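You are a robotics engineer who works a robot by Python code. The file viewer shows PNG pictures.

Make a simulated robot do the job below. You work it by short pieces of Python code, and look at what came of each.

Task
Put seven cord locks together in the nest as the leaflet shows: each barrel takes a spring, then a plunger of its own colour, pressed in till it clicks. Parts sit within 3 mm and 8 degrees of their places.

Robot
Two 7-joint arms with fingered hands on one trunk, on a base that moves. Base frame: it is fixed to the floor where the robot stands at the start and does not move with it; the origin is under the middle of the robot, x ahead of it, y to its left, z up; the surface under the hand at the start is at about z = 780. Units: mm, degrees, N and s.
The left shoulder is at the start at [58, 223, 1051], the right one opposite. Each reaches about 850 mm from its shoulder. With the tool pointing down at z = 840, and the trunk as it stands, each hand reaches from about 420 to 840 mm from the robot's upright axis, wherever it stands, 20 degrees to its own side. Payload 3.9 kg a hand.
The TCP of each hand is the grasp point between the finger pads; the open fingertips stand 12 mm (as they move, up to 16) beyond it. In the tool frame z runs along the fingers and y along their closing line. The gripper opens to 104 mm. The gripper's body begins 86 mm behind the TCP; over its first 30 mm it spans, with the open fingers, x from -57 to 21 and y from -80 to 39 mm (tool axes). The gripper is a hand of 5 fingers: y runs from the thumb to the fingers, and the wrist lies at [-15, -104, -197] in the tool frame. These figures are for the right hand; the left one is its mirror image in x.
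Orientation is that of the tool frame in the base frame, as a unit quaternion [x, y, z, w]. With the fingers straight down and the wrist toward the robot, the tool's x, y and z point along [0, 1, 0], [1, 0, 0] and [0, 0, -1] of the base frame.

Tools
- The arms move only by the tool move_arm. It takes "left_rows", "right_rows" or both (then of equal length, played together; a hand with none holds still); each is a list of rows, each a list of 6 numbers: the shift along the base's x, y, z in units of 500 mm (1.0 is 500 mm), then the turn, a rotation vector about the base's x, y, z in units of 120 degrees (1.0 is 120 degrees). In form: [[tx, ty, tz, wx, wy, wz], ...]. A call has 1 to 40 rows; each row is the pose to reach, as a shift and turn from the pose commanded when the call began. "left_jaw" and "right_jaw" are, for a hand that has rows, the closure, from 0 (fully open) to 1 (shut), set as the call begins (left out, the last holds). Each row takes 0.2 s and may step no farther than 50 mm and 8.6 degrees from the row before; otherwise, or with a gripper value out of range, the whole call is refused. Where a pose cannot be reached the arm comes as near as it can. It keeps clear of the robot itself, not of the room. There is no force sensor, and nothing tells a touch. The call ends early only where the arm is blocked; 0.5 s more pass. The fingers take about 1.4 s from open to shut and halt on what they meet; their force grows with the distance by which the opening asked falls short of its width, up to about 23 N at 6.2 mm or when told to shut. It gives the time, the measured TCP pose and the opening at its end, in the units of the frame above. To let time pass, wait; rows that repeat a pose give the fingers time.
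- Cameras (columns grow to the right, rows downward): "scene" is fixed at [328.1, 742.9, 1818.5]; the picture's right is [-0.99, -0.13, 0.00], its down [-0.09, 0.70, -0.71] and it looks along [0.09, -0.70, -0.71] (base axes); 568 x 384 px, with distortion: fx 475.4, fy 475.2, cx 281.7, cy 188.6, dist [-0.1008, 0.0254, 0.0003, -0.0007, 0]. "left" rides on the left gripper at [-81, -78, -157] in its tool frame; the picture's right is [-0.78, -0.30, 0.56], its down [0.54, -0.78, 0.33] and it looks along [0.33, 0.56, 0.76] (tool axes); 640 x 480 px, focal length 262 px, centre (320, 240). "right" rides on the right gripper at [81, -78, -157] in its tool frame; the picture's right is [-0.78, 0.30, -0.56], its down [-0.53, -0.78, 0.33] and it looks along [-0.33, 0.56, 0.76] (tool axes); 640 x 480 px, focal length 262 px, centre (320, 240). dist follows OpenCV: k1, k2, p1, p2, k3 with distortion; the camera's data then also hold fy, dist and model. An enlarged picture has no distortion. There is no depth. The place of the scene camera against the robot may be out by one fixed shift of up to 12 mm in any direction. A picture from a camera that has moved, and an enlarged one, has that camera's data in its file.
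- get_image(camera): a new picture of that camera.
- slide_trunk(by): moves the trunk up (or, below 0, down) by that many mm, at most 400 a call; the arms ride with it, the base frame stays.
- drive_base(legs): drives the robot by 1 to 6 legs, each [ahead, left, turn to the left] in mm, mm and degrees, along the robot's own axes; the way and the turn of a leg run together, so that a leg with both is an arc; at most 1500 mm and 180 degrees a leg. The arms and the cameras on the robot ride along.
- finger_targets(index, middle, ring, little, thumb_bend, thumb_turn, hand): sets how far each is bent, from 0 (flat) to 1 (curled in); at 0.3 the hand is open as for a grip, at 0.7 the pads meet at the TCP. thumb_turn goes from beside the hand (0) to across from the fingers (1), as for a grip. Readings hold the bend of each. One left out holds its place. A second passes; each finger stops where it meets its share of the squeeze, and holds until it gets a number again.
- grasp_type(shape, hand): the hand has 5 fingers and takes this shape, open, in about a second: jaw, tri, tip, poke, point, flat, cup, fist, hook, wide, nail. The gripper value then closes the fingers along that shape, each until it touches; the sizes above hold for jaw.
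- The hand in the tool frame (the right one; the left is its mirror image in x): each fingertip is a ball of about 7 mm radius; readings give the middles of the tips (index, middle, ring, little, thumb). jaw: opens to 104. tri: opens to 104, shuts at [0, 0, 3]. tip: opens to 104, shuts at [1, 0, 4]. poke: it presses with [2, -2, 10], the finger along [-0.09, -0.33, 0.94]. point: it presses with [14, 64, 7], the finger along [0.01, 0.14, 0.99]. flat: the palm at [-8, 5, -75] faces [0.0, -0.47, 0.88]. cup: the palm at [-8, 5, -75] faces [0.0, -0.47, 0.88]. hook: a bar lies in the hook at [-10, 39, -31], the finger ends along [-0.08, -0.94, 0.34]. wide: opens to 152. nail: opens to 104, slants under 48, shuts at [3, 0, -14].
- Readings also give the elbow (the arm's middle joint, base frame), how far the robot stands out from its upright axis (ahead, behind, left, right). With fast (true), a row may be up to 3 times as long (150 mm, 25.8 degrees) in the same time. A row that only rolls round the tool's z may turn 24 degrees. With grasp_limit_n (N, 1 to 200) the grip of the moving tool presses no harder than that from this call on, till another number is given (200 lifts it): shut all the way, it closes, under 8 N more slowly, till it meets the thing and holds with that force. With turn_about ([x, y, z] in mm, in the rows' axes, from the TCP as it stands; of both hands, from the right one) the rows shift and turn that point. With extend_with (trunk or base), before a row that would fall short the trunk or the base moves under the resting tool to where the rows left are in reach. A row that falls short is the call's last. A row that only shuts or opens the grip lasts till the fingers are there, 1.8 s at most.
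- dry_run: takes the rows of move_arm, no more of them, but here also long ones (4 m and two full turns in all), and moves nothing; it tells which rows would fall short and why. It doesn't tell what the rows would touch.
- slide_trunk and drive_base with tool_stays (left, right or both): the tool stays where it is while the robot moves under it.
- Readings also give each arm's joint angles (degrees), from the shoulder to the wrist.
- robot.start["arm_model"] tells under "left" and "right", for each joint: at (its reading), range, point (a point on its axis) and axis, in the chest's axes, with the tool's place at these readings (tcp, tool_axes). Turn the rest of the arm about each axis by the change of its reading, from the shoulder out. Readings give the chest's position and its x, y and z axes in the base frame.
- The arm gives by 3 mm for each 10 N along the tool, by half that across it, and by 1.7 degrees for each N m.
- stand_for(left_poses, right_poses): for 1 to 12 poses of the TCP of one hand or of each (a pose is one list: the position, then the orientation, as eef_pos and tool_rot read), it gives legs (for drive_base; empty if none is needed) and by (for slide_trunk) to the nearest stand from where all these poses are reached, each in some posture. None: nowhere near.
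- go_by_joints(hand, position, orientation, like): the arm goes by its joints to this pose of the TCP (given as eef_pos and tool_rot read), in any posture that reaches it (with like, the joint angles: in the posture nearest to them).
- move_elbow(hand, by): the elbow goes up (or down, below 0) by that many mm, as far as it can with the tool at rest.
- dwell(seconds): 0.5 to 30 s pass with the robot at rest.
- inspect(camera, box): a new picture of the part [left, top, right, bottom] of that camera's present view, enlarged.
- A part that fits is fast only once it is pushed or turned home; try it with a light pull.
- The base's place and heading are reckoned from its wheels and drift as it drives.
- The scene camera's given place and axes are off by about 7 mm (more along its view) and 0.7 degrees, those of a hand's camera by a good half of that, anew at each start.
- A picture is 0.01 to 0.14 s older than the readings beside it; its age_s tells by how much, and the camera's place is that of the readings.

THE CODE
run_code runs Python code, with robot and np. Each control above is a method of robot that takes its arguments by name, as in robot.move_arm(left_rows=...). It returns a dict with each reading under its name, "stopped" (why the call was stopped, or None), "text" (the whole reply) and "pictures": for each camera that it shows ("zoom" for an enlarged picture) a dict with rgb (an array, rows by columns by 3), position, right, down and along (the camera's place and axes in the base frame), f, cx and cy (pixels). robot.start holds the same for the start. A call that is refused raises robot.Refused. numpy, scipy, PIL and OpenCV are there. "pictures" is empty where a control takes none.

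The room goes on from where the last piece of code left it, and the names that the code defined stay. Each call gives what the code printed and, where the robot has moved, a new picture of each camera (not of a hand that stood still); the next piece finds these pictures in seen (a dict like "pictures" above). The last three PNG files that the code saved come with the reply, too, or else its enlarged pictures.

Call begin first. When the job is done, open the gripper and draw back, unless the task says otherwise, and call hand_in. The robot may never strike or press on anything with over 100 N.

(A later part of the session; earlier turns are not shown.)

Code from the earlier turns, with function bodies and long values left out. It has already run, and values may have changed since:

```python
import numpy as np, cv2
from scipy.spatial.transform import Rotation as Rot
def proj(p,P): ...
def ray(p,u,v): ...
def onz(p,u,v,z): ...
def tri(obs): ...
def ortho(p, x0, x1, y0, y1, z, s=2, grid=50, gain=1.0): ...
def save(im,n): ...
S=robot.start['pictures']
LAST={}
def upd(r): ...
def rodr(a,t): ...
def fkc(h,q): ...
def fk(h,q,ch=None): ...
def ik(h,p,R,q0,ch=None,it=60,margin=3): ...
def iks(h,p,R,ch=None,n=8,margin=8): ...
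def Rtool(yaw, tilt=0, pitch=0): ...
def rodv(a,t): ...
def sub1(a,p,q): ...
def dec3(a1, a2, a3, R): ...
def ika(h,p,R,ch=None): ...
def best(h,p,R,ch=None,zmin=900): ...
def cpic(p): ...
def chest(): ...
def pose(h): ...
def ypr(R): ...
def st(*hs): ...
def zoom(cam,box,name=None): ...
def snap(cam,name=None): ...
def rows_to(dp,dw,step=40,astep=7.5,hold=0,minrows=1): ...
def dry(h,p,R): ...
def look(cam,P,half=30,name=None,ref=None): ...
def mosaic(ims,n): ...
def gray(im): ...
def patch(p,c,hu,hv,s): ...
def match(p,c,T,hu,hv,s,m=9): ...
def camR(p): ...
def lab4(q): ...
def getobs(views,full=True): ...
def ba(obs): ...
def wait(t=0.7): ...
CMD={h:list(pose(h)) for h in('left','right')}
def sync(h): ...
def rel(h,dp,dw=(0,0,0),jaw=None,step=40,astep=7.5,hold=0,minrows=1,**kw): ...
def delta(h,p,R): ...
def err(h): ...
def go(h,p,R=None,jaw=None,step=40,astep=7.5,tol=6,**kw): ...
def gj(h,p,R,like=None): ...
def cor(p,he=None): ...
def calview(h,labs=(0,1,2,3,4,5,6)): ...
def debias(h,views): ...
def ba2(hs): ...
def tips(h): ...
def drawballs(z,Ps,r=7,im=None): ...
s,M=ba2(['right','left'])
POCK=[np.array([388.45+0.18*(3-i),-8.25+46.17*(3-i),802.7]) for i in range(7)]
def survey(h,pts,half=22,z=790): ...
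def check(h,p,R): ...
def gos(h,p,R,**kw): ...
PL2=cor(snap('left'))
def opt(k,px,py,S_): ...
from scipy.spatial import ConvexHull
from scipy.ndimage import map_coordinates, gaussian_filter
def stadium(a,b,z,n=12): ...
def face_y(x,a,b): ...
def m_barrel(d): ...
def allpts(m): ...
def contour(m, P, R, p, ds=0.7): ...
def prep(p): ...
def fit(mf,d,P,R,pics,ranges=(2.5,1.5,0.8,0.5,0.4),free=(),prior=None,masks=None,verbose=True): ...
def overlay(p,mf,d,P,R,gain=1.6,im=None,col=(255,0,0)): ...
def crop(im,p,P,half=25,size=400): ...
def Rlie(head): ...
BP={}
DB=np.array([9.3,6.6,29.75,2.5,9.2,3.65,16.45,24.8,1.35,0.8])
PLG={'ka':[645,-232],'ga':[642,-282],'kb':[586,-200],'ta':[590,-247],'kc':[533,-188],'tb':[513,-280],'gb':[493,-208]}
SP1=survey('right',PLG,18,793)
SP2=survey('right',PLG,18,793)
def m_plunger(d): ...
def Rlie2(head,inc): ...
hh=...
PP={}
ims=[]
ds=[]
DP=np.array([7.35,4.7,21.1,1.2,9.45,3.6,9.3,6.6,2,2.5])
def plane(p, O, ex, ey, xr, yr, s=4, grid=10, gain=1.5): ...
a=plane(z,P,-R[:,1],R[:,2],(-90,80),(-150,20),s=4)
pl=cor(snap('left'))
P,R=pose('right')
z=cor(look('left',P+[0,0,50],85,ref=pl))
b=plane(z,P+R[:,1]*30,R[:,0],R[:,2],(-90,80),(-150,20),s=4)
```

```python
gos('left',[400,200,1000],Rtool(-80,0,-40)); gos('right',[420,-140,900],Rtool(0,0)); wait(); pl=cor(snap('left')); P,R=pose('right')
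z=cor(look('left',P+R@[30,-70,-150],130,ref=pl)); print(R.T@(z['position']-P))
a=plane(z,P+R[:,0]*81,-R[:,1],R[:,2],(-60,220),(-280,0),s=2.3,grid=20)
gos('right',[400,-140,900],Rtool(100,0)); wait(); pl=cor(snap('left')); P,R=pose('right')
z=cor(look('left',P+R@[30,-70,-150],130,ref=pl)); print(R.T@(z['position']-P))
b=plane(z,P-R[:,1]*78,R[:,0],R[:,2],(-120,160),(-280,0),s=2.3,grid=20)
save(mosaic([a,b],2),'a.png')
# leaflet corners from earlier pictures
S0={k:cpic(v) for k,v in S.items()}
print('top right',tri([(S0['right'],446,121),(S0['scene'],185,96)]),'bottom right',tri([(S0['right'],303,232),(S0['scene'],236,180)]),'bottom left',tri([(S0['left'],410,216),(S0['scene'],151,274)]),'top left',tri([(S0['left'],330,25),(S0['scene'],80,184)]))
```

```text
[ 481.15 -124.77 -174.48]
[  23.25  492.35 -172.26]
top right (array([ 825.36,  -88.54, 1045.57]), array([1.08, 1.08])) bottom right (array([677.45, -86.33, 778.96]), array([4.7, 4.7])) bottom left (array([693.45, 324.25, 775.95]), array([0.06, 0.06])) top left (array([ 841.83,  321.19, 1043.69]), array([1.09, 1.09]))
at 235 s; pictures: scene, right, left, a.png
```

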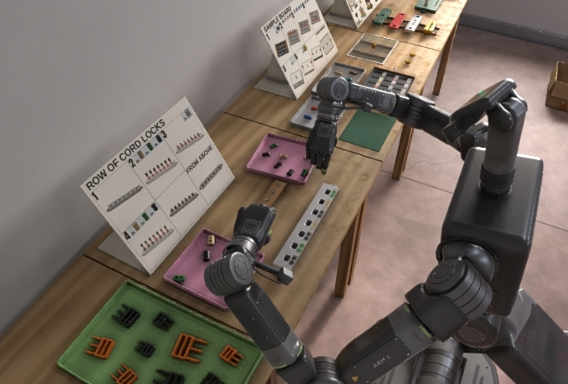

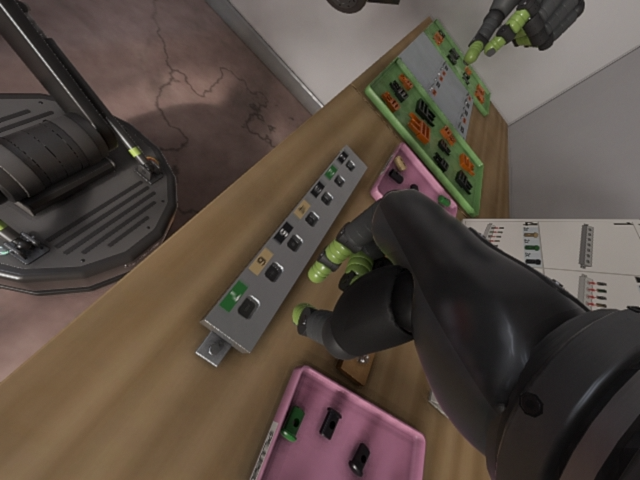

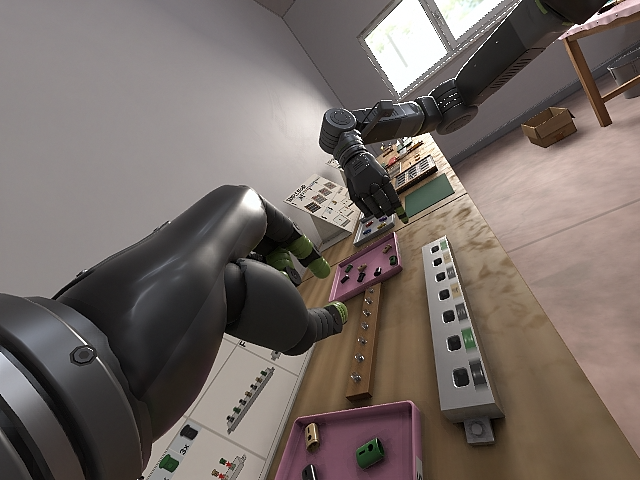

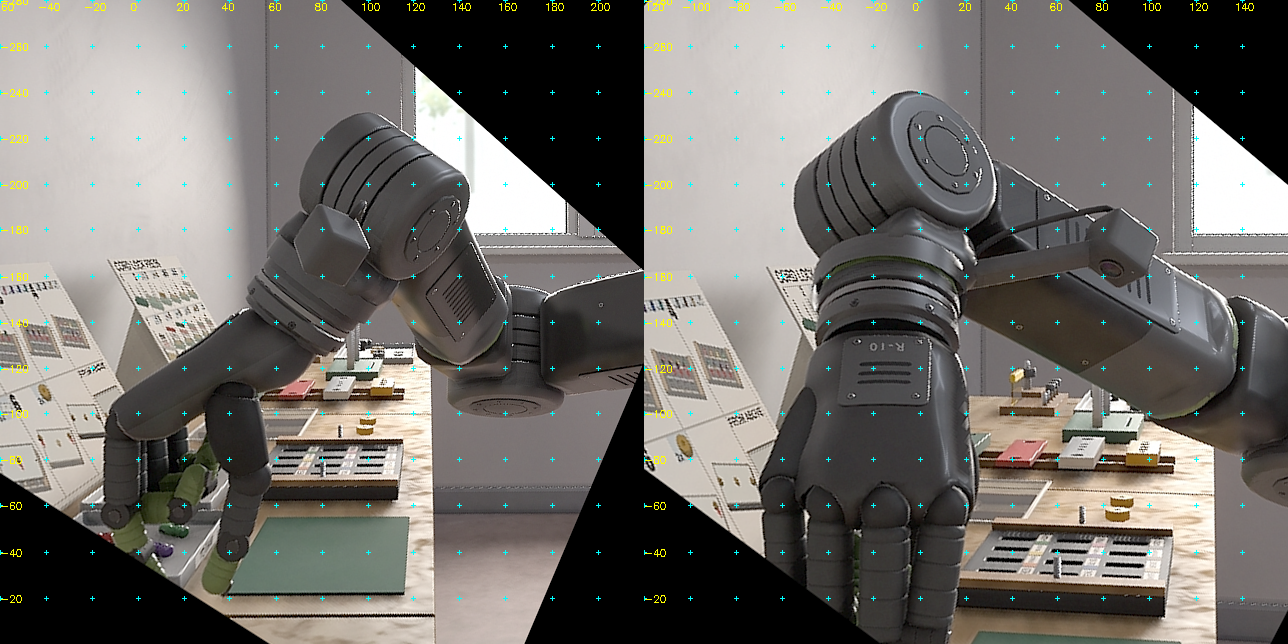

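```python
def caps(a,b,r,n=None):
    a=np.array(a,float);b=np.array(b,float); n=n or max(2,int(np.linalg.norm(b-a)/(r*0.7))+1)
    return np.c_[np.linspace(a,b,n),np.full(n,r)]
def handS(h,g=17):
    e=g-16
    parts=dict(
     tips=np.array([[0,g,3.5,7],[0,-g,3,7.]]),
     idx=np.vstack([caps([0,g+3,-.5],[1.5,28+e*.8,-12],7.3),caps([1.5,28+e*.8,-12],[4,37+e*.5,-37],8.5),caps([4,37+e*.5,-37],[10,36,-84],9)]),
     thumb=np.vstack([caps([0,-g-2,-2],[2,-24-e*.8,-19],8),caps([2,-24-e*.8,-19],[6,-33-e*.5,-52],9),caps([6,-30-e*.3,-66],[8,-28,-100],16)]),
     curl=np.vstack([caps([-10,26,-32],[-10,-2,-31],8.5),caps([-10,26,-32],[-12,36,-84],9),caps([-28,18,-38],[-26,-8,-38],8.5),caps([-28,18,-38],[-30,30,-86],9),caps([-42,8,-48],[-38,-10,-47],8),caps([-42,8,-48],[-48,18,-90],9)]),
     palm=np.vstack([caps([x,25,-90],[x*.6-5,-50,-135],16) for x in(-42,-25,-8,8)]),
     wrist=np.vstack([caps([-15,-62,-142],[-15,-85,-172],34),[[-15,-104,-197,48]]]),
     cam=np.vstack([caps([20,-75,-160],[75,-80,-170],9),[[87,-83,-170,23]]]))
    if h=='left':
        for v in parts.values(): v[:,0]*=-1
    return parts
def sdbox(P,c,half,yaw=0):
    q=(P-np.array(c,float))@Rot.from_euler('z',yaw,degrees=True).as_matrix(); d=np.abs(q)-half
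    return np.linalg.norm(np.maximum(d,0),axis=1)+np.minimum(d.max(1),0)
def sdseg(P,a,b):
    t=np.clip((P-a)@(b-a)/((b-a)@(b-a)),0,1); return np.linalg.norm(P-a-t[:,None]*(b-a),axis=1)
ZT=783.
TRAYS={'btray':dict(c=[551,232],half=[100,96],yaw=1.0,top=800),'ptray':dict(c=[578,-240],half=[99,94],yaw=6.5,top=798)}
INNEST={}
def env(P,skip=()):
    o={'table':sdbox(P,[700,0,ZT-25],[417,1500,25]),'nest':sdbox(P,[388,-8.3,792],[26,168,11]),'strip':sdbox(P,[539,-15,788],[21,128,8]),'springs':sdseg(P,np.array([540,95,805.]),np.array([540,-125,805.]))-8,
       'green':sdbox(P,[580,520,790],[190,150,14])}
    n=np.array([-0.873,0.033,0.487]); d=(P-[683,120,782])@n; o['leaflet']=np.hypot(np.hypot(np.maximum(d,0),np.maximum(np.abs(P[:,1]-118)-210,0)),np.maximum(P[:,2]-1050,0))+np.minimum(d,0)*(np.abs(P[:,1]-118)<210)*(P[:,2]<1050)
    for k,t in TRAYS.items():
        q=(P[:,:2]-t['c'])@Rot.from_euler('z',t['yaw'],degrees=True).as_matrix()[:2,:2]; d=np.abs(q)-(np.array(t['half'])-1.5)
        d2=np.abs(np.linalg.norm(np.maximum(d,0),axis=1)+np.minimum(d.max(1),0))-1.5
        o[k]=np.hypot(np.maximum(d2,0),np.maximum(P[:,2]-t['top'],0))
    for D,L0,L1 in((BP,-4,-25),(PP,-1,-17)):
        for k,(p,R) in D.items():
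            if k in skip: continue
            o[k]=np.min([sdseg(P,p+R[:,2]*L0+s*R[:,0],p+R[:,2]*L1+s*R[:,0]) for s in(-2.7,2.7)],0)-7
    for i,top in INNEST.items():
        if i in skip: continue
        o['n%d'%i]=sdbox(P,[POCK[i][0],POCK[i][1],top-20],[6.6,9.3,20])
    return o
def clear(h,p,R,g=19,skip=(),n=3,tipfloor=False):
    out=[]
    for nm,Sx in handS(h,g).items():
        W=Sx[:,:3]@R.T+p
        for k,d in env(W,skip).items():
            if k=='table' and nm in('tips','idx','thumb') and not tipfloor: continue
            out.append((round(float((d-Sx[:,3]).min()),1),nm,k))
    return sorted(out)[:n]
def head(R): return np.degrees(np.arctan2(R[1,2],R[0,2]))
def grasp_b(h,k,th,gz=9.5,up=1.5):
    # th>0: little-finger side down; th<0: camera side down
    p,R=BP[k]; sgn=1 if h=='left' else -1; tilt=sgn*th
    yaw=head(R)-90*np.sign(tilt); Rt=Rtool(yaw,tilt); c=p-R[:,2]*gz+[0,0,up]
    return c-Rt[:,2]*3.3,Rt
for k in BP:
    for h in('left','right'):
        for th in(20,30,-45):
            p,R=grasp_b(h,k,th); mg,q=best(h,p,R,zmin=880)
            if mg>3: print(k,h,th,ypr(R).round(0),round(mg),q.round(0),clear(h,p,R,20,[k],2))
for h,sg in(('left',-1),('right',1)):
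  for th in(-70,-60,45):
    R=Rtool(90*sg,-th*sg); print(h,th,[round(best(h,POCK[i]+[0,0,12],R,zmin=880)[0]) for i in range(7)],clear(h,POCK[3]+[0,0,10],R,20))
```

```text
k1 left 20 [37. 20. -0.] 50 [ 91.  42. -91.  88.  45. -65. 102.] [(22.9, 'curl', 'k2'), (24.8, 'thumb', 'k2')]
k1 left 30 [37. 30.  0.] 52 [ 73.  45. -69.  92.  35. -63.  99.] [(16.0, 'curl', 'k2'), (22.1, 'thumb', 'k2')]
t1 left 20 [30. 20.  0.] 54 [ 92.  36. -92.  83.  47. -61.  97.] [(10.0, 'thumb', 'btray'), (10.4, 'tips', 'btray')]
t1 left 30 [30. 30.  0.] 57 [ 81.  40. -78.  87.  40. -56.  97.] [(7.9, 'curl', 'k1'), (10.5, 'tips', 'btray')]
k2 left -45 [ 27. -45.   0.] 20 [ 106.    9. -127.   65.   67.  -94.   70.] [(4.5, 'thumb', 'g2'), (8.3, 'idx', 'k1')]
k2 right 20 [ 27. -20.   0.] 7 [ 90. -16. -88.  38.  79. -44.  33.] [(11.1, 'thumb', 'k3'), (12.1, 'tips', 'k3')]
k2 right 30 [ 27. -30.   0.] 10 [ 89. -13. -90.  38.  94. -38.  27.] [(11.4, 'thumb', 'k3'), (12.1, 'tips', 'k3')]
g2 left 20 [112.  20.   0.] 19 [ 113.   11. -128.   77.  -89.   95.   -1.] [(4.9, 'idx', 'k3'), (8.8, 'tips', 'k3')]
g2 left 30 [112.  30.   0.] 17 [ 113.   10. -130.   83.  -96.   95.   11.] [(4.5, 'idx', 'k3'), (8.0, 'curl', 'btray')]
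g2 left -45 [-68. -45.   0.] 30 [ 50.  47. -48. 114.  35. -54. -27.] [(5.0, 'idx', 'btray'), (6.9, 'thumb', 'k3')]
g2 right -45 [112.  45.   0.] 28 [ 85.   5. -89.  74.  76. -30. -59.] [(2.0, 'idx', 'k3'), (8.8, 'tips', 'k3')]
k3 left 20 [103.  20.   0.] 19 [ 116.   22. -128.   94.  -99.   93.   -1.] [(5.1, 'idx', 'btray'), (6.8, 'idx', 't2')]
k3 left 30 [103.  30.   0.] 18 [ 113.   24. -125.  100. -109.   97.   10.] [(3.1, 'idx', 'btray'), (7.3, 'idx', 't2')]
k3 left -45 [-77. -45.  -0.] 28 [ 40.  56. -37. 116.  52. -46. -46.] [(-1.7, 'thumb', 'btray'), (5.1, 'idx', 'btray')]
k3 right -45 [103.  45.   0.] 22 [ 84.  -1. -90.  77.  48. -36. -26.] [(-3.3, 'idx', 'btray'), (3.9, 'thumb', 'btray')]
t2 left 20 [66. 20.  0.] 28 [ 110.   48. -119.  113. -131.   84.  -33.] [(-2.4, 'thumb', 'btray'), (1.0, 'tips', 'btray')]
t2 left 30 [66. 30.  0.] 25 [ 90.  56. -97. 119.  32. -88. 146.] [(-3.1, 'thumb', 'btray'), (1.0, 'tips', 'btray')]
t2 left -45 [-114.  -45.    0.] 53 [ 50.  62. -41.  91. -64.  61.  58.] [(-5.9, 'idx', 'btray'), (1.3, 'tips', 'btray')]
left -70 [9, 9, 11, 15, 19, 25, 32] [(1.5, 'tips', 'nest'), (2.4, 'thumb', 'nest'), (2.6, 'idx', 'nest')]
left -60 [9, 9, 11, 14, 19, 25, 32] [(1.0, 'tips', 'nest'), (2.7, 'idx', 'nest'), (2.7, 'thumb', 'nest')]
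left 45 [26, 29, 31, 33, 29, 20, 7] [(0.2, 'tips', 'nest'), (2.8, 'idx', 'nest'), (3.1, 'thumb', 'nest')]
right -70 [30, 23, 18, 14, 11, 10, 10] [(1.5, 'tips', 'nest'), (2.4, 'thumb', 'nest'), (2.6, 'idx', 'nest')]
right -60 [30, 23, 18, 14, 11, 10, 10] [(1.0, 'tips', 'nest'), (2.7, 'idx', 'nest'), (2.7, 'thumb', 'nest')]
right 45 [10, 21, 29, 31, 30, 27, 24] [(0.2, 'tips', 'nest'), (2.8, 'idx', 'nest'), (3.1, 'thumb', 'nest')]
at 235 s; pictures: none, as the robot has not moved
```

```python
gos('right',[420,-140,930],Rtool(80,0))
pg,Rg=grasp_b('left','k1',33,gz=7.5); print(pg,clear('left',pg,Rg,21,['k1'],4,True))
gos('left',[480,200,960],Rtool(-10,10,-10),jaw=0.73)
gos('left',pg+[0,0,60],Rg); st('left')
def cen(k): return BP[k][0]-BP[k][1][:,2]*15
TV=[]
for d in([0,0,60],[-45,-35,45],[20,45,45],[-30,30,80],[0,0,35]):
    print(clear('left',pg+d,Rg,21,n=1))
    go('left',pg+d,Rg); wait(0.8); z=cor(look('left',cen('k1'),20,ref=cor(snap('left')))); TV.append((z,CMD['left'][0].copy()))
    P1,R1,d_,q=fit(m_barrel,DB,*BP['k1'],[z],prior=[5,5,5,3,10,3],ranges=(4,2.5,1.5,.8,.5,.4)); print(P1,head(R1),err('left'))
    TV[-1]+=(P1,R1)
save(mosaic([crop(overlay(z,m_barrel,DB,P1,R1),z,cen('k1'),25,400) for z,c,P1,R1 in TV],3),'a.png')
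print(tri([(z,*proj(z,P1-R1[:,2]*15)[0]) for z,c,P1,R1 in TV]))
```

```text
[584.28 218.92 797.97] [(5.0, 'tips', 'table'), (8.1, 'idx', 'table'), (8.6, 'thumb', 'table'), (13.3, 'curl', 'k2')]
left [582.31 217.77 859.9 ] ypr [36.4  32.9   0.07] w 27.1 q [55.3, 31.7, -28.2, 96.8, 26.2, -80.3, 76.1] stop None
[(50.0, 'tips', 'k1')]
fit n=51 inl=0.43 sd [0.82 0.31 2.34 2.16 1.1  1.78]
[582.3  227.15 792.11] 114.83981590281239 (array([-1.94, -0.93,  1.93]), array([ 0.05,  0.11, -0.25]))
[(36.4, 'tips', 'g2')]
fit n=75 inl=0.51 sd [0.88 0.53 1.57 1.11 0.79 1.49]
[578.86 224.48 796.09] 126.3363103525443 (array([-1.31, -2.11,  1.43]), array([-0.09,  0.04, -0.26]))
[(40.2, 'tips', 'btray')]
Traceback (most recent call last):
  File "code34", line 11, in <module>
    P1,R1,d_,q=fit(m_barrel,DB,*BP['k1'],[z],prior=[5,5,5,3,10,3],ranges=(4,2.5,1.5,.8,.5,.4)); print(P1,head(R1),err('left'))
               ~~~^^^^^^^^^^^^^^^^^^^^^^^^^^^^^^^^^^^^^^^^^^^^^^^^^^^^^^^^^^^^^^^^^^^^^^^^^^^^
  File "code26", line 68, in fit
    r,pr=f(x); Jm=[];Jp=[]
         ~^^^
  File "code26", line 65, in f
    return np.concatenate(out),pr
           ~~~~~~~~~~~~~~^^^^^
ValueError: need at least one array to concatenate
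at 246 s; pictures: scene, right, left, 484_zoom.png, 488_zoom.png, 492_zoom.png
```

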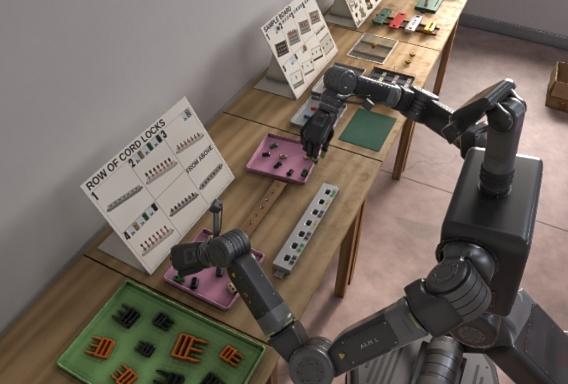

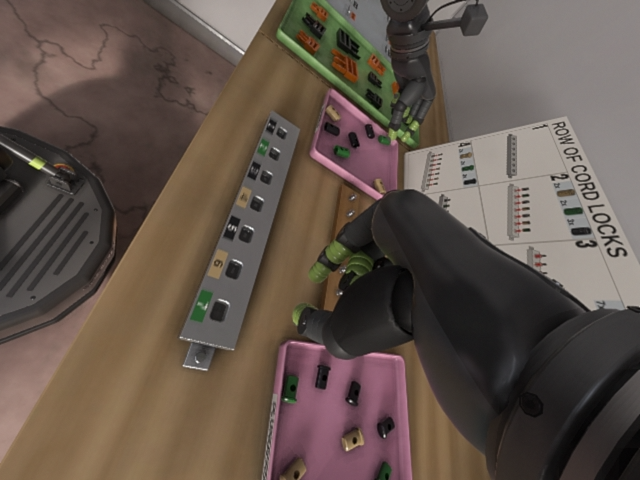

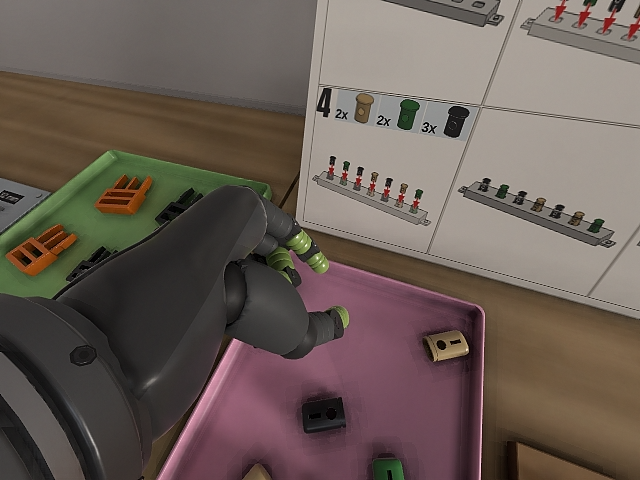

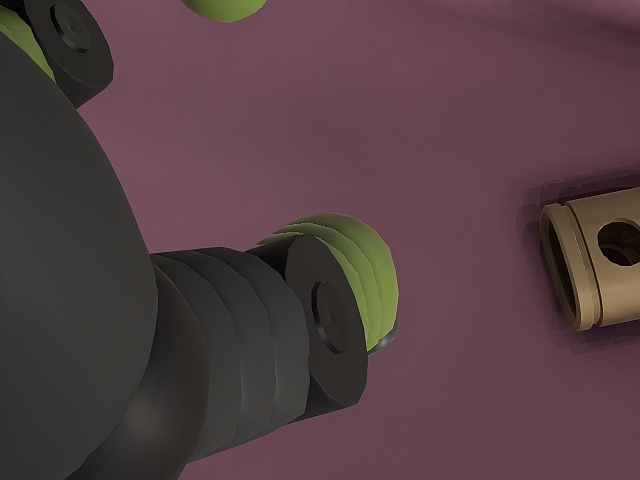

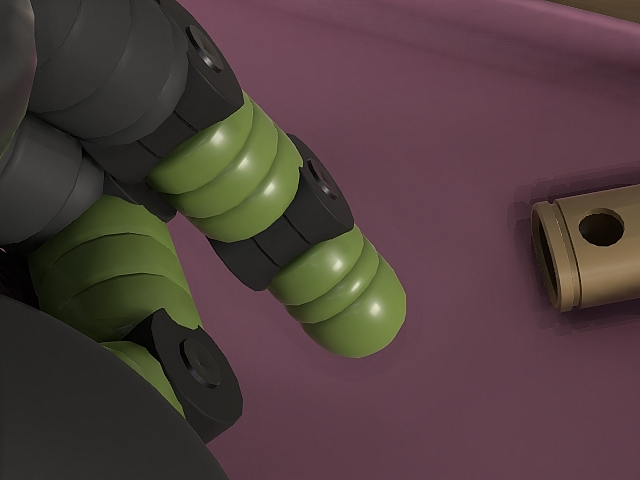

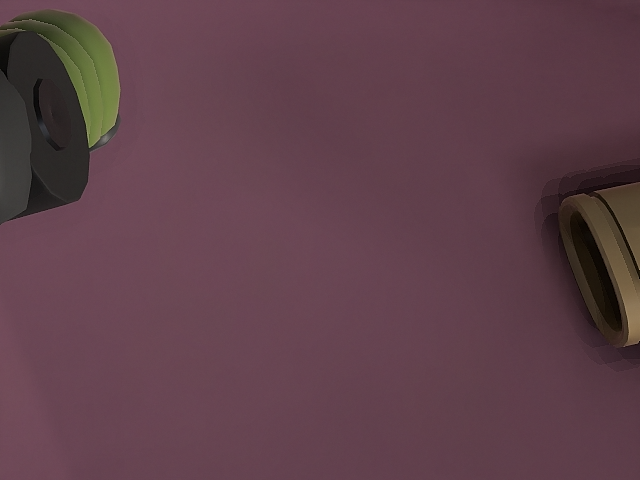

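```python
st('left')
gos('left',[530,270,930],Rtool(-10,0))
R=Rtool(-45,-15,0); gos('left',np.array([540,235,790])-R@np.array([-75,30,130]),R); wait()
pl=cor(snap('left')); z=cor(look('left',[550,232,795],100,ref=pl))
save(mosaic([ortho(S_,420,720,100,360,795,s=2.2,grid=20,gain=1.3) for S_ in(PL2,z)],2),'a.png')
zoom('scene',[150,215,280,320],'b.png');
```

```text
left [602.05 261.47 844.3 ] ypr [36.41 33.05  0.1 ] w 27.0 q [55.2, 34.4, -26.2, 89.9, 29.8, -73.8, 70.5] stop None
at 251 s; pictures: scene, left, a.png, b.png
```

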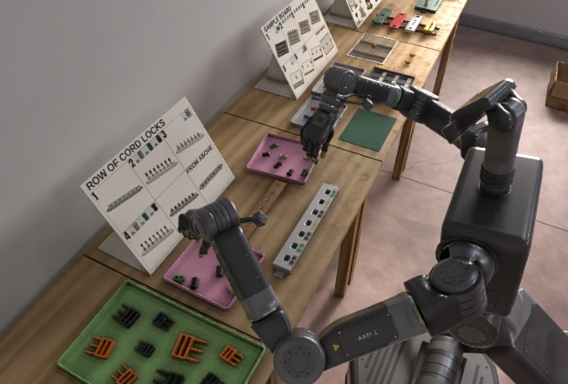

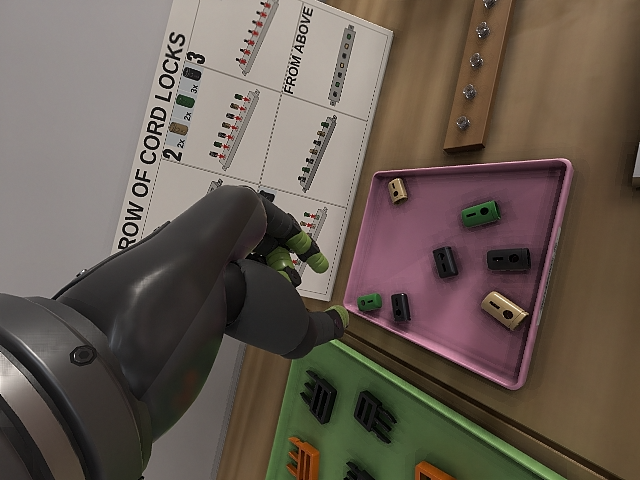

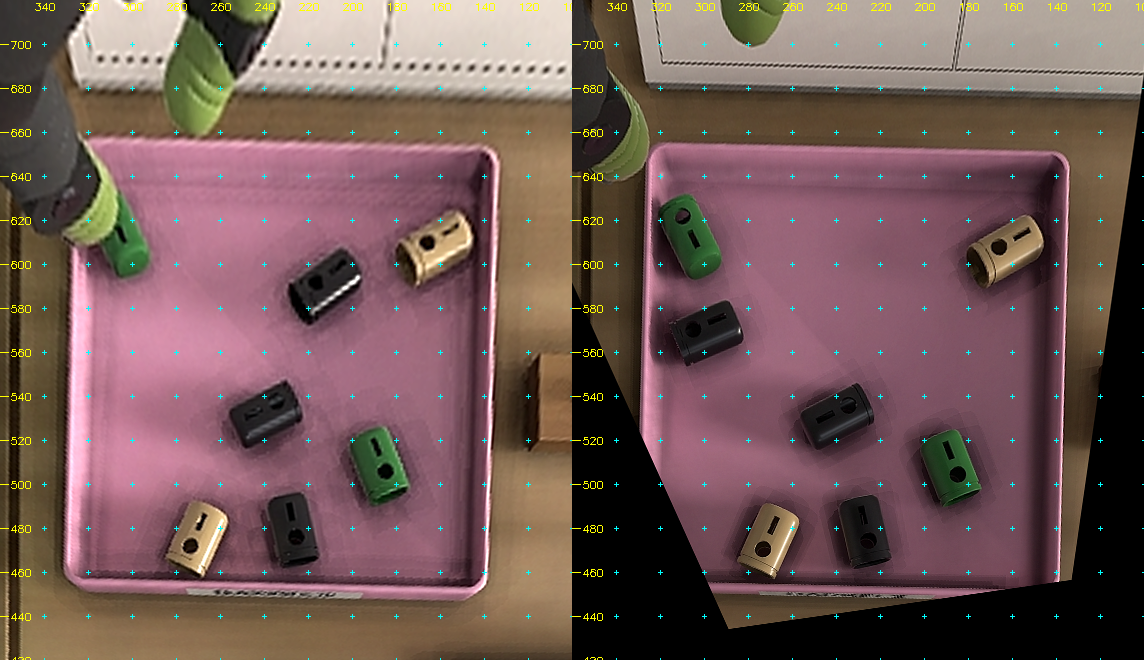

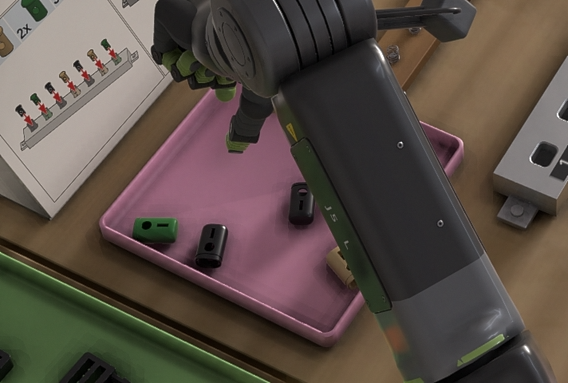

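```python
def refit_b(k,cam,guess=None,rg=(4,2.5,1.5,.8,.5,.4),prior=(5,5,.01,.1,10,.1),ref=None):
    P,R=guess or BP[k]; c=P-R[:,2]*15
    z=cor(look(cam,c,22,ref=ref or cor(snap(cam)))); P1,R1,_,q=fit(m_barrel,DB,P,R,[z],prior=prior,ranges=rg,verbose=False)
    print(k,P1,round(head(R1),1),'moved',P1-P,'inl %.2f'%q)
    return P1,R1,z,q
P1,R1,z,q=refit_b('k1','left',(np.array([562.5,311.5,793.7]),Rlie(112))); BP['k1']=(P1,R1); im0=crop(overlay(z,m_barrel,DB,P1,R1),z,cen('k1'),25,400)
pg,Rg=grasp_b('left','t1',33,gz=7.5); print(pg,clear('left',pg,Rg,21,['t1'],4,True))
gos('left',pg+[0,0,60],Rg)
TV=[]
for d in([0,0,60],[-25,45,45],[20,45,45],[-30,30,80],[0,0,25]):
    print(clear('left',pg+d,Rg,21,n=1))
    go('left',pg+d,Rg); wait(0.8); P1,R1,z,q=refit_b('t1','left',prior=[5,5,5,3,10,3]); print(err('left')); TV.append((z,CMD['left'][0].copy(),P1,R1))
save(mosaic([im0]+[crop(overlay(z,m_barrel,DB,P1,R1),z,cen('t1'),25,400) for z,c,P1,R1 in TV],3),'a.png')
print(tri([(z,*proj(z,P1-R1[:,2]*15)[0]) for z,c,P1,R1 in TV]))
```

```text
k1 [563.28 312.43 793.7 ] 113.6 moved [0.78 0.93 0.  ] inl 0.72
[602.04 170.15 797.97] [(5.0, 'tips', 'table'), (8.1, 'idx', 'table'), (8.6, 'thumb', 'table'), (11.7, 'tips', 'btray')]
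[(50.0, 'tips', 't1')]
t1 [599.04 176.51 792.4 ] 119.9 moved [-0.17  1.41 -1.3 ] inl 0.75
(array([-0.69, -1.97,  2.13]), array([-0.05, -0.05, -0.34]))
[(44.2, 'tips', 'k2')]
t1 [602.29 174.87 786.21] 118.3 moved [ 3.08 -0.23 -7.49] inl 0.61
(array([-1.31, -2.79,  1.83]), array([-0.05, -0.05, -0.34]))
[(33.6, 'tips', 'btray')]
t1 [599.94 176.08 787.07] 118.6 moved [ 0.73  0.97 -6.63] inl 0.36
(array([-1.45, -1.86,  1.03]), array([-0.05, -0.05, -0.34]))
[(75.3, 'tips', 'g2')]
t1 [601.22 176.14 786.84] 118.4 moved [ 2.    1.04 -6.86] inl 0.63
(array([-1.86, -2.38,  2.03]), array([-0.05, -0.05, -0.34]))
[(18.1, 'tips', 't1')]
t1 [599.63 175.86 792.33] 118.7 moved [ 0.42  0.76 -1.37] inl 0.81
(array([-1.7 , -2.43,  2.23]), array([-0.05, -0.05, -0.34]))
(array([605.77, 163.11, 794.39]), array([0.25, 0.53, 0.69, 0.27, 0.68]))
at 263 s; pictures: scene, left, a.png
```

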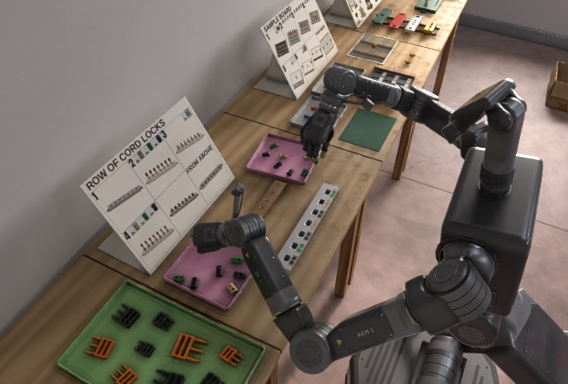

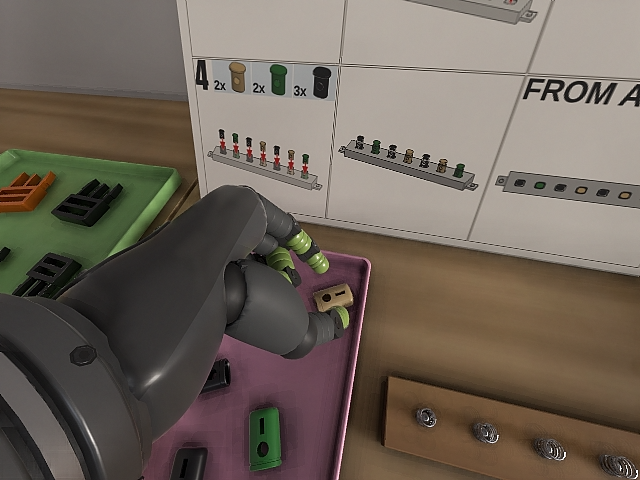

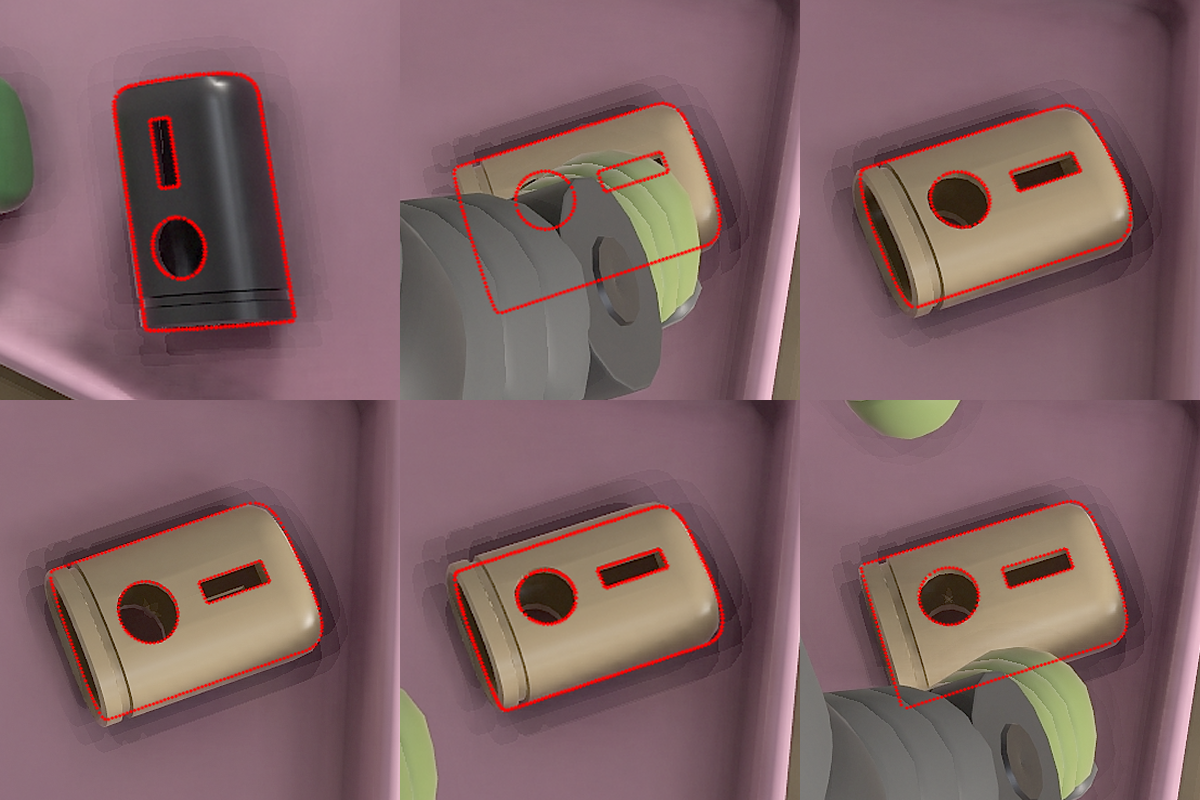

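```python
def prep(p):
    if 'ft' not in p:
        L=np.log(gaussian_filter(p['rgb'].astype(np.float32),(0.8,0.8,0))+8)
        p['ft']=np.stack([L.mean(-1),L[...,0]-L[...,1],L[...,1]-L[...,2]],-1)
    return p['ft']
def fmask(p,hands):
    m=np.zeros(p['rgb'].shape[:2],np.uint8)
    for h,(P,R,g) in hands.items():
        for nm,Sx in handS(h,g).items():
            if nm not in('tips','idx','thumb','curl'): continue
            W=Sx[:,:3]@R.T+P
            for w,r in zip(W,Sx[:,3]):
                if np.linalg.norm(w-p['position'])>p['_far']: continue
                d=w-p['position']; d/=np.linalg.norm(d); a=np.cross(d,[0.3,0.1,1]);a/=np.linalg.norm(a);b=np.cross(d,a)
                t=np.linspace(0,2*np.pi,16); uv=proj(p,w+(r+0.8)*(np.outer(np.cos(t),a)+np.outer(np.sin(t),b)))
                if np.abs(uv).max()<5000: cv2.fillPoly(m,[uv.astype(np.int32)],1)
    return m
def handstate(h):
    f=np.array(LAST[h+'_fingertips']); return (*pose(h),(f[0,1]-f[4,1])/2)
_zoom0=zoom
def zoom(cam,box,name=None):
    p=_zoom0(cam,box,name); p['hands']={h:handstate(h) for h in('left','right')}; return p
def contour(m,P,R,p,ds=0.6):
    A=allpts(m); W=A@R.T+P; uv=proj(p,W); segs=[]; o=0; polys=[]
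    for hi,hh in enumerate(m[0]):
        v=ConvexHull(uv[o:o+len(hh)]).vertices+o; o+=len(hh); segs+=[(i,j,hi) for i,j in zip(v,np.roll(v,-1))]; polys.append(uv[v].astype(np.float32))
    view=R.T@(p['position']-P); view/=np.linalg.norm(view)
    for c,n,th in m[1]:
        if n@view>th: segs+=[(o+i,o+i+1,-1) for i in range(len(c)-1)]
        o+=len(c)
    sc=p['f']/((P-p['position'])@p['along']); I=[];J=[];B=[];N=[];K=[]; acc=0
    for i,j,hi in segs:
        e=uv[j]-uv[i]; l=np.linalg.norm(e)
        if l<1e-6: continue
        acc+=l/sc/ds; n=int(acc); acc-=n
        for k in range(n):
            b=(k+.5)/n; q=uv[i]+b*e
            if hi>=0 and any(cv2.pointPolygonTest(pl,(float(q[0]),float(q[1])),True)>-0.3*sc for k2,pl in enumerate(polys) if k2!=hi): continue
            I.append(i);J.append(j);B.append(b);N.append([e[1]/l,-e[0]/l]);K.append(hi>=0)
    contour.sil=np.array(K)
    return np.array(I),np.array(J),np.array(B)[:,None],np.array(N),sc
def fit(mf,d,P,R,pics,ranges=(2.5,1.5,0.8,0.5,0.4),free=(),prior=None,wi=0.3,zmin=None,verbose=True):
    P=np.array(P,float);R=np.array(R);d=np.array(d,float);free=list(free); P0,R0=P.copy(),R.copy()
    prior=np.array([3,3,3,15,15,15.]) if prior is None else np.array(prior,float)
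    masks=[]
    for p in pics:
        p['_far']=np.linalg.norm(P-p['position'])+3; masks.append(fmask(p,p['hands']) if 'hands' in p else None)
    for rg in ranges:
        m=mf(d); A=allpts(m); data=[]
        for ip,p in enumerate(pics):
            I,J,B,N,sc=contour(m,P,R,p); sil=contour.sil; X=(A[I]*(1-B)+A[J]*B)@R.T+P; uv=proj(p,X)
            t=np.arange(-rg*sc-1.5,rg*sc+1.51,0.25); G=uv[:,None,:]+t[None,:,None]*N[:,None,:]; im=prep(p)
            V=np.stack([map_coordinates(im[...,c],[G[...,1]-.5,G[...,0]-.5],order=1,mode='nearest') for c in range(3)],-1)
            V=V*np.where(sil[:,None],[wi,1.5,1.5],[1,0,0])[:,None,:]
            g=np.linalg.norm(V[:,6:]-V[:,:-6],axis=-1); tt=t[3:-3]
            k=np.sqrt(g)*np.exp(-.5*(tt/(rg*sc*1.2))**2); k=k.argmax(1); gs=g[np.arange(len(g)),k]
            ok=(gs>0.035)&(k>0)&(k<len(tt)-1)&(uv[:,0]>2)&(uv[:,1]>2)&(uv[:,0]<im.shape[1]-3)&(uv[:,1]<im.shape[0]-3)
            if zmin is not None: ok&=X[:,2]>zmin
            if masks[ip] is not None: ok&=masks[ip][np.clip(uv[:,1].astype(int),0,im.shape[0]-1),np.clip(uv[:,0].astype(int),0,im.shape[1]-1)]==0
            data.append((p,I[ok],J[ok],B[ok],N[ok],sc,(uv+tt[k][:,None]*N)[ok],np.sqrt(np.minimum(gs[ok]/0.15,1))))
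        if sum(len(x[1]) for x in data)<8: print('no edges'); return P,R,d,0.
        def f(x):
            dd=d.copy(); dd[free]+=x[6:]; AA=allpts(mf(dd)) if free else A
            RR=R@Rot.from_rotvec(np.radians(x[3:6])).as_matrix(); PP_=P+x[:3]; out=[]
            for p,I,J,B,N,sc,tg,w in data:
                if len(I): out.append(w*((proj(p,(AA[I]*(1-B)+AA[J]*B)@RR.T+PP_)-tg)*N).sum(1)/sc)
            pr=np.r_[PP_-P0,np.degrees(Rot.from_matrix(R0.T@RR).as_rotvec())]/prior*0.15
            return np.concatenate(out),pr
        x=np.zeros(6+len(free))
        for it in range(6):
            r,pr=f(x); Jm=[];Jp=[]
            if it%3==0:
                for k in range(len(x)):
                    e=np.zeros(len(x));e[k]=0.01; r2,p2=f(x+e); Jm.append((r2-r)/0.01); Jp.append((p2-pr)/0.01)
                JM=np.array(Jm).T;JP=np.array(Jp).T
            w=1/(1+(r/(0.3*rg))**2)
            H=JM.T@(JM*w[:,None])+JP.T@JP*6+1e-3*np.eye(len(x)); x=x-np.linalg.solve(H,JM.T@(w*r)+6*JP.T@pr)
        P=P+x[:3];R=R@Rot.from_rotvec(np.radians(x[3:6])).as_matrix(); d[free]+=x[6:]
    r,_=f(x); q=(np.abs(r)<0.15).mean(); fit.n=len(r)
    if verbose: print('fit n=%d inl=%.2f'%(len(r),q),'sd',np.sqrt(np.diag(np.linalg.inv(H)))[:6]*0.3)
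    return P,R,d,q
out=[]
for z,c,_,_ in TV[1:4]:
    P1,R1,d,q=fit(m_barrel,DB,*BP['t1'],[z],prior=[5,5,.01,.1,10,.1],ranges=(3,2,1.2,.8,.5),verbose=False)
    P2,R2,d,q=fit(m_barrel,DB,P1,R1,[z],prior=[5,5,5,3,10,3],ranges=(.8,.5,.4)); print(P1,P2,head(R2)); out.append((z,P2,R2))
    print(fit(m_barrel,DB,P1,R1,[z],prior=[5,5,.01,.1,10,.1],ranges=(.8,.5,.4),free=[0,2,4,5,6,7,8],verbose=False)[2])
print(tri([(z,*proj(z,P1-R1[:,2]*15)[0]) for z,P1,R1 in out]))
save(mosaic([crop(overlay(z,m_barrel,DB,P1,R1),z,cen('t1'),22,420) for z,P1,R1 in out],3),'a.png')
```

```text
fit n=289 inl=0.85 sd [0.22 0.06 0.45 0.32 0.24 0.52]
[598.01 175.76 793.7 ] [597.11 176.   795.79] 119.66824959014069
[ 9.68  6.6  29.85  2.5   9.26  3.66 16.59 24.92  1.14  0.8 ]
fit n=238 inl=0.72 sd [0.14 0.08 0.46 0.49 0.24 0.53]
[597.58 176.89 793.7 ] [597.48 176.97 794.12] 119.6890081983754
[ 9.47  6.6  29.65  2.5   8.95  3.49 16.41 24.69  1.29  0.8 ]
fit n=230 inl=0.71 sd [0.26 0.06 0.58 0.45 0.33 0.58]
[598.45 176.84 793.7 ] [597.95 177.   795.16] 119.6546684205062
[ 9.64  6.6  29.73  2.5   9.14  3.62 16.49 24.76  1.13  0.8 ]
(array([603.95, 163.89, 797.69]), array([0.75, 0.48, 0.38]))
at 263 s; pictures: a.png
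```

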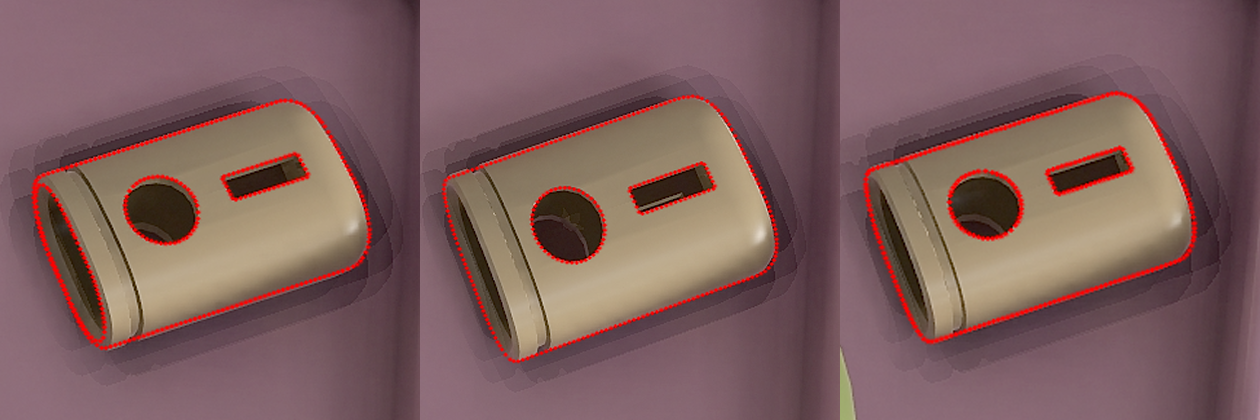

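```python
def settle(h,t=0.7,k=0.3):
    wait(t); e,w=err(h)
    if np.linalg.norm(e)<5: CMD[h]=[CMD[h][0]+k*e,Rot.from_rotvec(k*np.radians(w)).as_matrix()@CMD[h][1]]
    return e,w
CMD['left']=[CMD['left'][0]+[-1.4,-2.3,1.85],Rot.from_rotvec(np.radians([-.05,-.02,-.3])).as_matrix()@CMD['left'][1]]
BP['t1']=(np.array([598.0,176.5,793.7]),Rlie(119.6))
pg,Rg=grasp_b('left','t1',33,gz=7.5)
go('left',pg+[0,0,14],Rg,step=15)
gos('right',[520,-20,880],Rtool(75,0,-10)); print(settle('left'),settle('right'))
zl=cor(look('left',cen('t1'),25,ref=cor(snap('left')))); zr=cor(look('right',cen('t1')+[0,0,8],25,ref=cor(snap('right'))))
print(zr['position'],LAST['left_fingertips'])
ims=[crop(drawballs(z,tips('left')[[0,4]],im=overlay(z,m_barrel,DB,*BP['t1'])),z,cen('t1')+[0,0,6],35,600) for z in(zl,zr)]
save(mosaic(ims,2),'a.png')
```

```text
(array([-0.67,  0.03, -0.57]), array([-0.05, -0.05, -0.19])) (array([ 0.8 , -0.74,  0.5 ]), array([-0.13, -0.13, -0.09]))
[ 418.27  -95.25 1021.26] [[0.3, 20.8, 4.1], [9.0, -4.2, -46.7], [25.0, -7.3, -55.1], [36.3, -8.0, -62.1], [-0.1, -22.2, 3.1]]
at 267 s; pictures: scene, right, left, a.png
```

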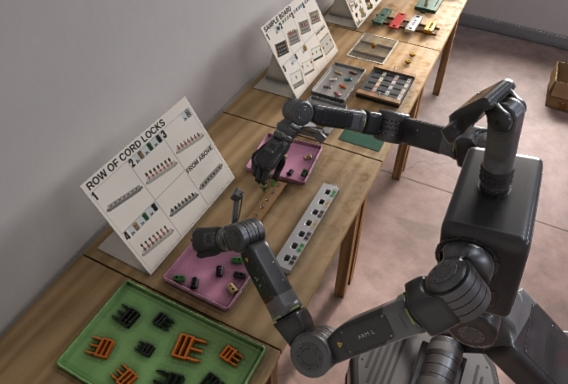

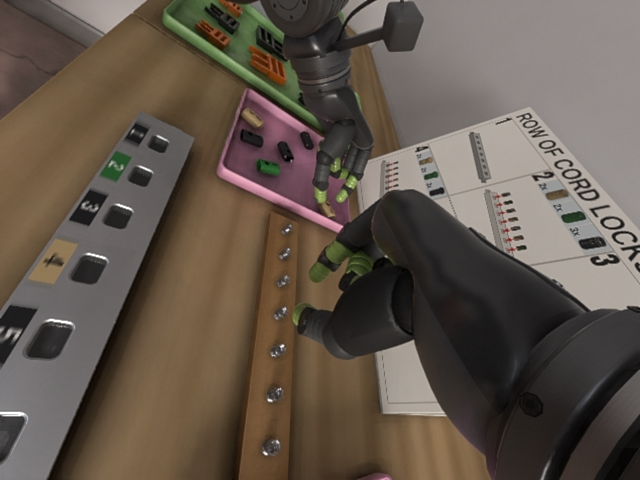

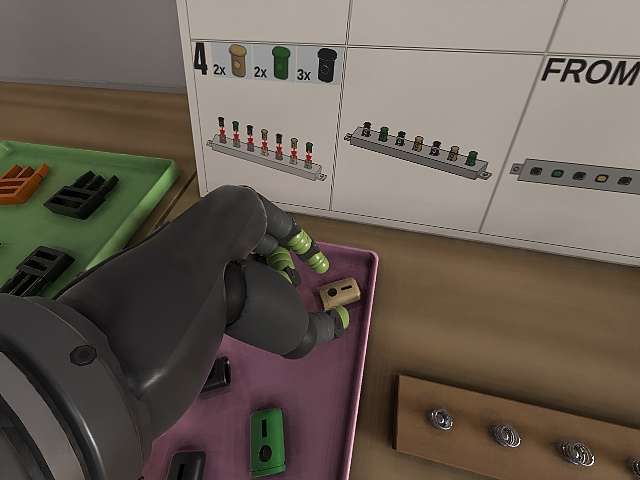

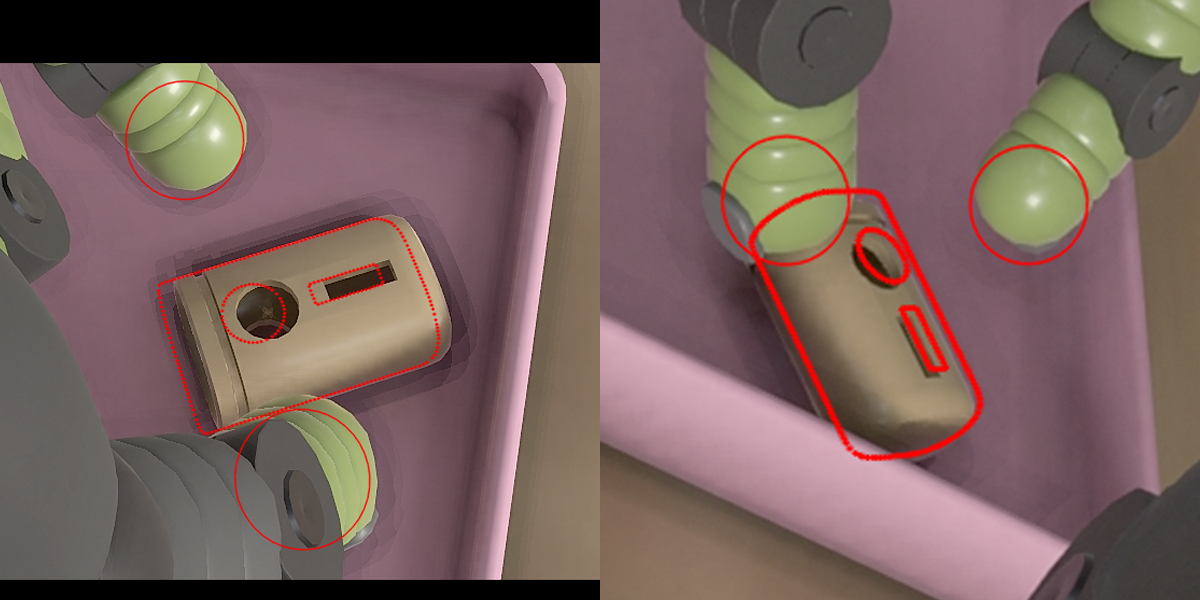

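```python
def shiftcam(p,d):
    q=dict(p); q['position']=p['position']+np.asarray(d,float); return q
def oncmd(p):
    # camera pose from the tracked tool pose and the calibrated mount
    h=p['hand']; P,R=CMD[h]; raw=dict(p.get('raw',p)); raw.pop('raw',None)
    raw['position']=P+R@M[h][0]; raw['right'],raw['down'],raw['along']=(R@M[h][1]).T
    q=cor(raw); q['hands']={k:(CMD[k][0].copy(),CMD[k][1].copy(),v[2]) for k,v in p['hands'].items()}; return q
print(M)
zl2=oncmd(zl); print(zl2['position']-zl['position'])
def tipsC(h): P,R=CMD[h]; return np.array(LAST[h+'_fingertips'])@R.T+P
zr2=shiftcam(zr,zr['down']*1.0+(CMD['left'][0]-zl['tp']))
P1,R1,d,q=fit(m_barrel,DB,*BP['t1'],[zl2],prior=[5,5,.01,.1,10,.1],ranges=(3,2,1.2,.8,.5)); print(P1,head(R1))
P2,R2,d,q=fit(m_barrel,DB,P1,R1,[zl2],prior=[5,5,5,.1,10,.1],ranges=(1.2,.8,.5,.4)); print(P2,head(R2))
P3,R3,d,q=fit(m_barrel,DB,P1,R1,[zl2,zr2],prior=[5,5,5,.1,10,.1],ranges=(3,2,1.2,.8,.5)); print(P3,head(R3))
ims=[crop(drawballs(z,tipsC('left')[[0,4]],im=overlay(z,m_barrel,DB,P3,R3)),z,cen('t1')+[0,0,6],35,600) for z in(zl2,zr2)]
save(mosaic(ims,2),'a.png')
```

```text
{'right': (array([  81.59,  -78.63, -156.92]), array([[-0.78, -0.53, -0.33],
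       [ 0.3 , -0.78,  0.56],
       [-0.56,  0.33,  0.76]])), 'left': (array([ -81.99,  -77.78, -157.09]), array([[-0.78,  0.54,  0.33],
       [-0.3 , -0.78,  0.56],
       [ 0.56,  0.33,  0.76]]))}
[0.48 0.65 1.49]
fit n=191 inl=0.75 sd [0.09 0.06 0.01 0.08 0.32 0.08]
[599.45 175.54 793.7 ] 119.49792681522653
fit n=199 inl=0.84 sd [0.22 0.06 0.47 0.08 0.28 0.08]
[598.76 175.47 795.38] 119.24455128423853
fit n=367 inl=0.65 sd [0.09 0.07 0.07 0.08 0.27 0.08]
[599.52 175.53 792.04] 119.64779969367903
at 267 s; pictures: a.png
```

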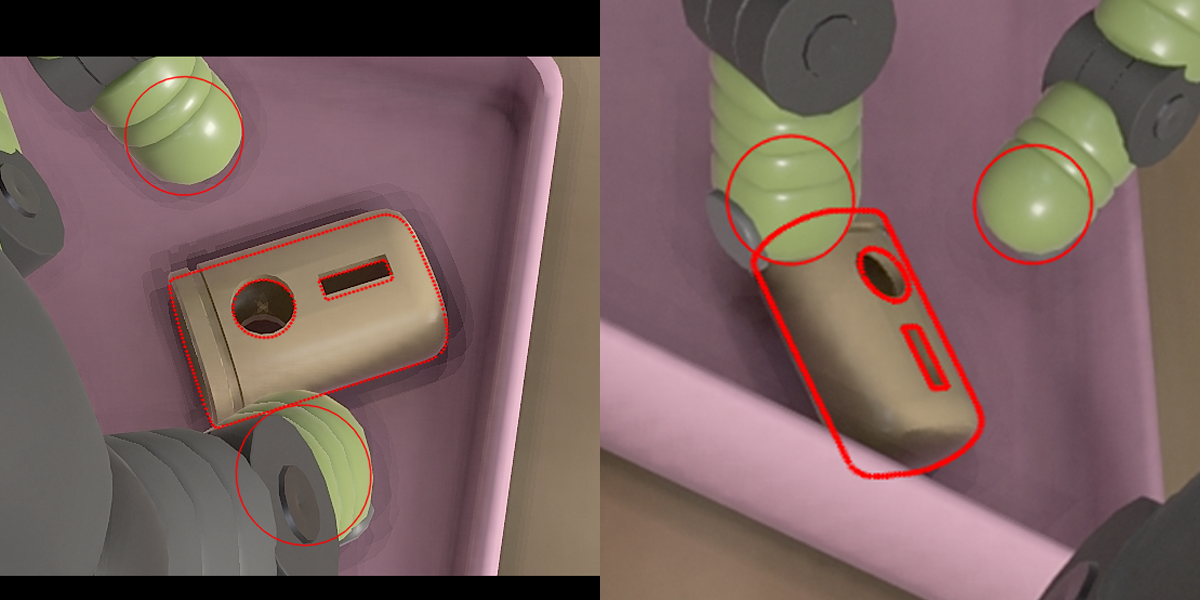

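```python
BP['t1']=(P3,R3)
pg,Rg=grasp_b('left','t1',33,gz=7.5,up=2.2)
go('left',pg,Rg,step=5); print(settle('left',0.5,0))
def grip(h,jaw,lim=None,n=3):
    kw={} if lim is None else {'grasp_limit_n':lim}
    r=rel(h,[0,0,0],jaw=jaw,minrows=n,**kw); print('width',r[h+'_width'],np.array(r[h+'_fingertips'])[[0,4]].ravel(),*err(h)); return r
grip('left',1.0,10); wait(0.5)
zl=oncmd(look('left',cen('t1'),25,ref=cor(snap('left')))); zr=cor(look('right',cen('t1')+[0,0,8],25,ref=cor(snap('right')))); zr=shiftcam(zr,zr2['position']-zr['position'])
ims=[crop(overlay(z,m_barrel,DB,P3,R3),z,cen('t1')+[0,0,6],35,600) for z in(zl,zr)]
save(mosaic(ims,2),'a.png'); print(LAST['left_width'])
```

```text
(array([ 0.16,  0.67, -0.91]), array([-0.01, -0.18, -0.11]))
width 16.9 [ -1.4  16.3   4.5  -0.1 -12.7   2.9] [ 0.19  0.57 -1.21] [ 0.16 -0.13 -0.19]
16.9
at 270 s; pictures: scene, left, a.png
```

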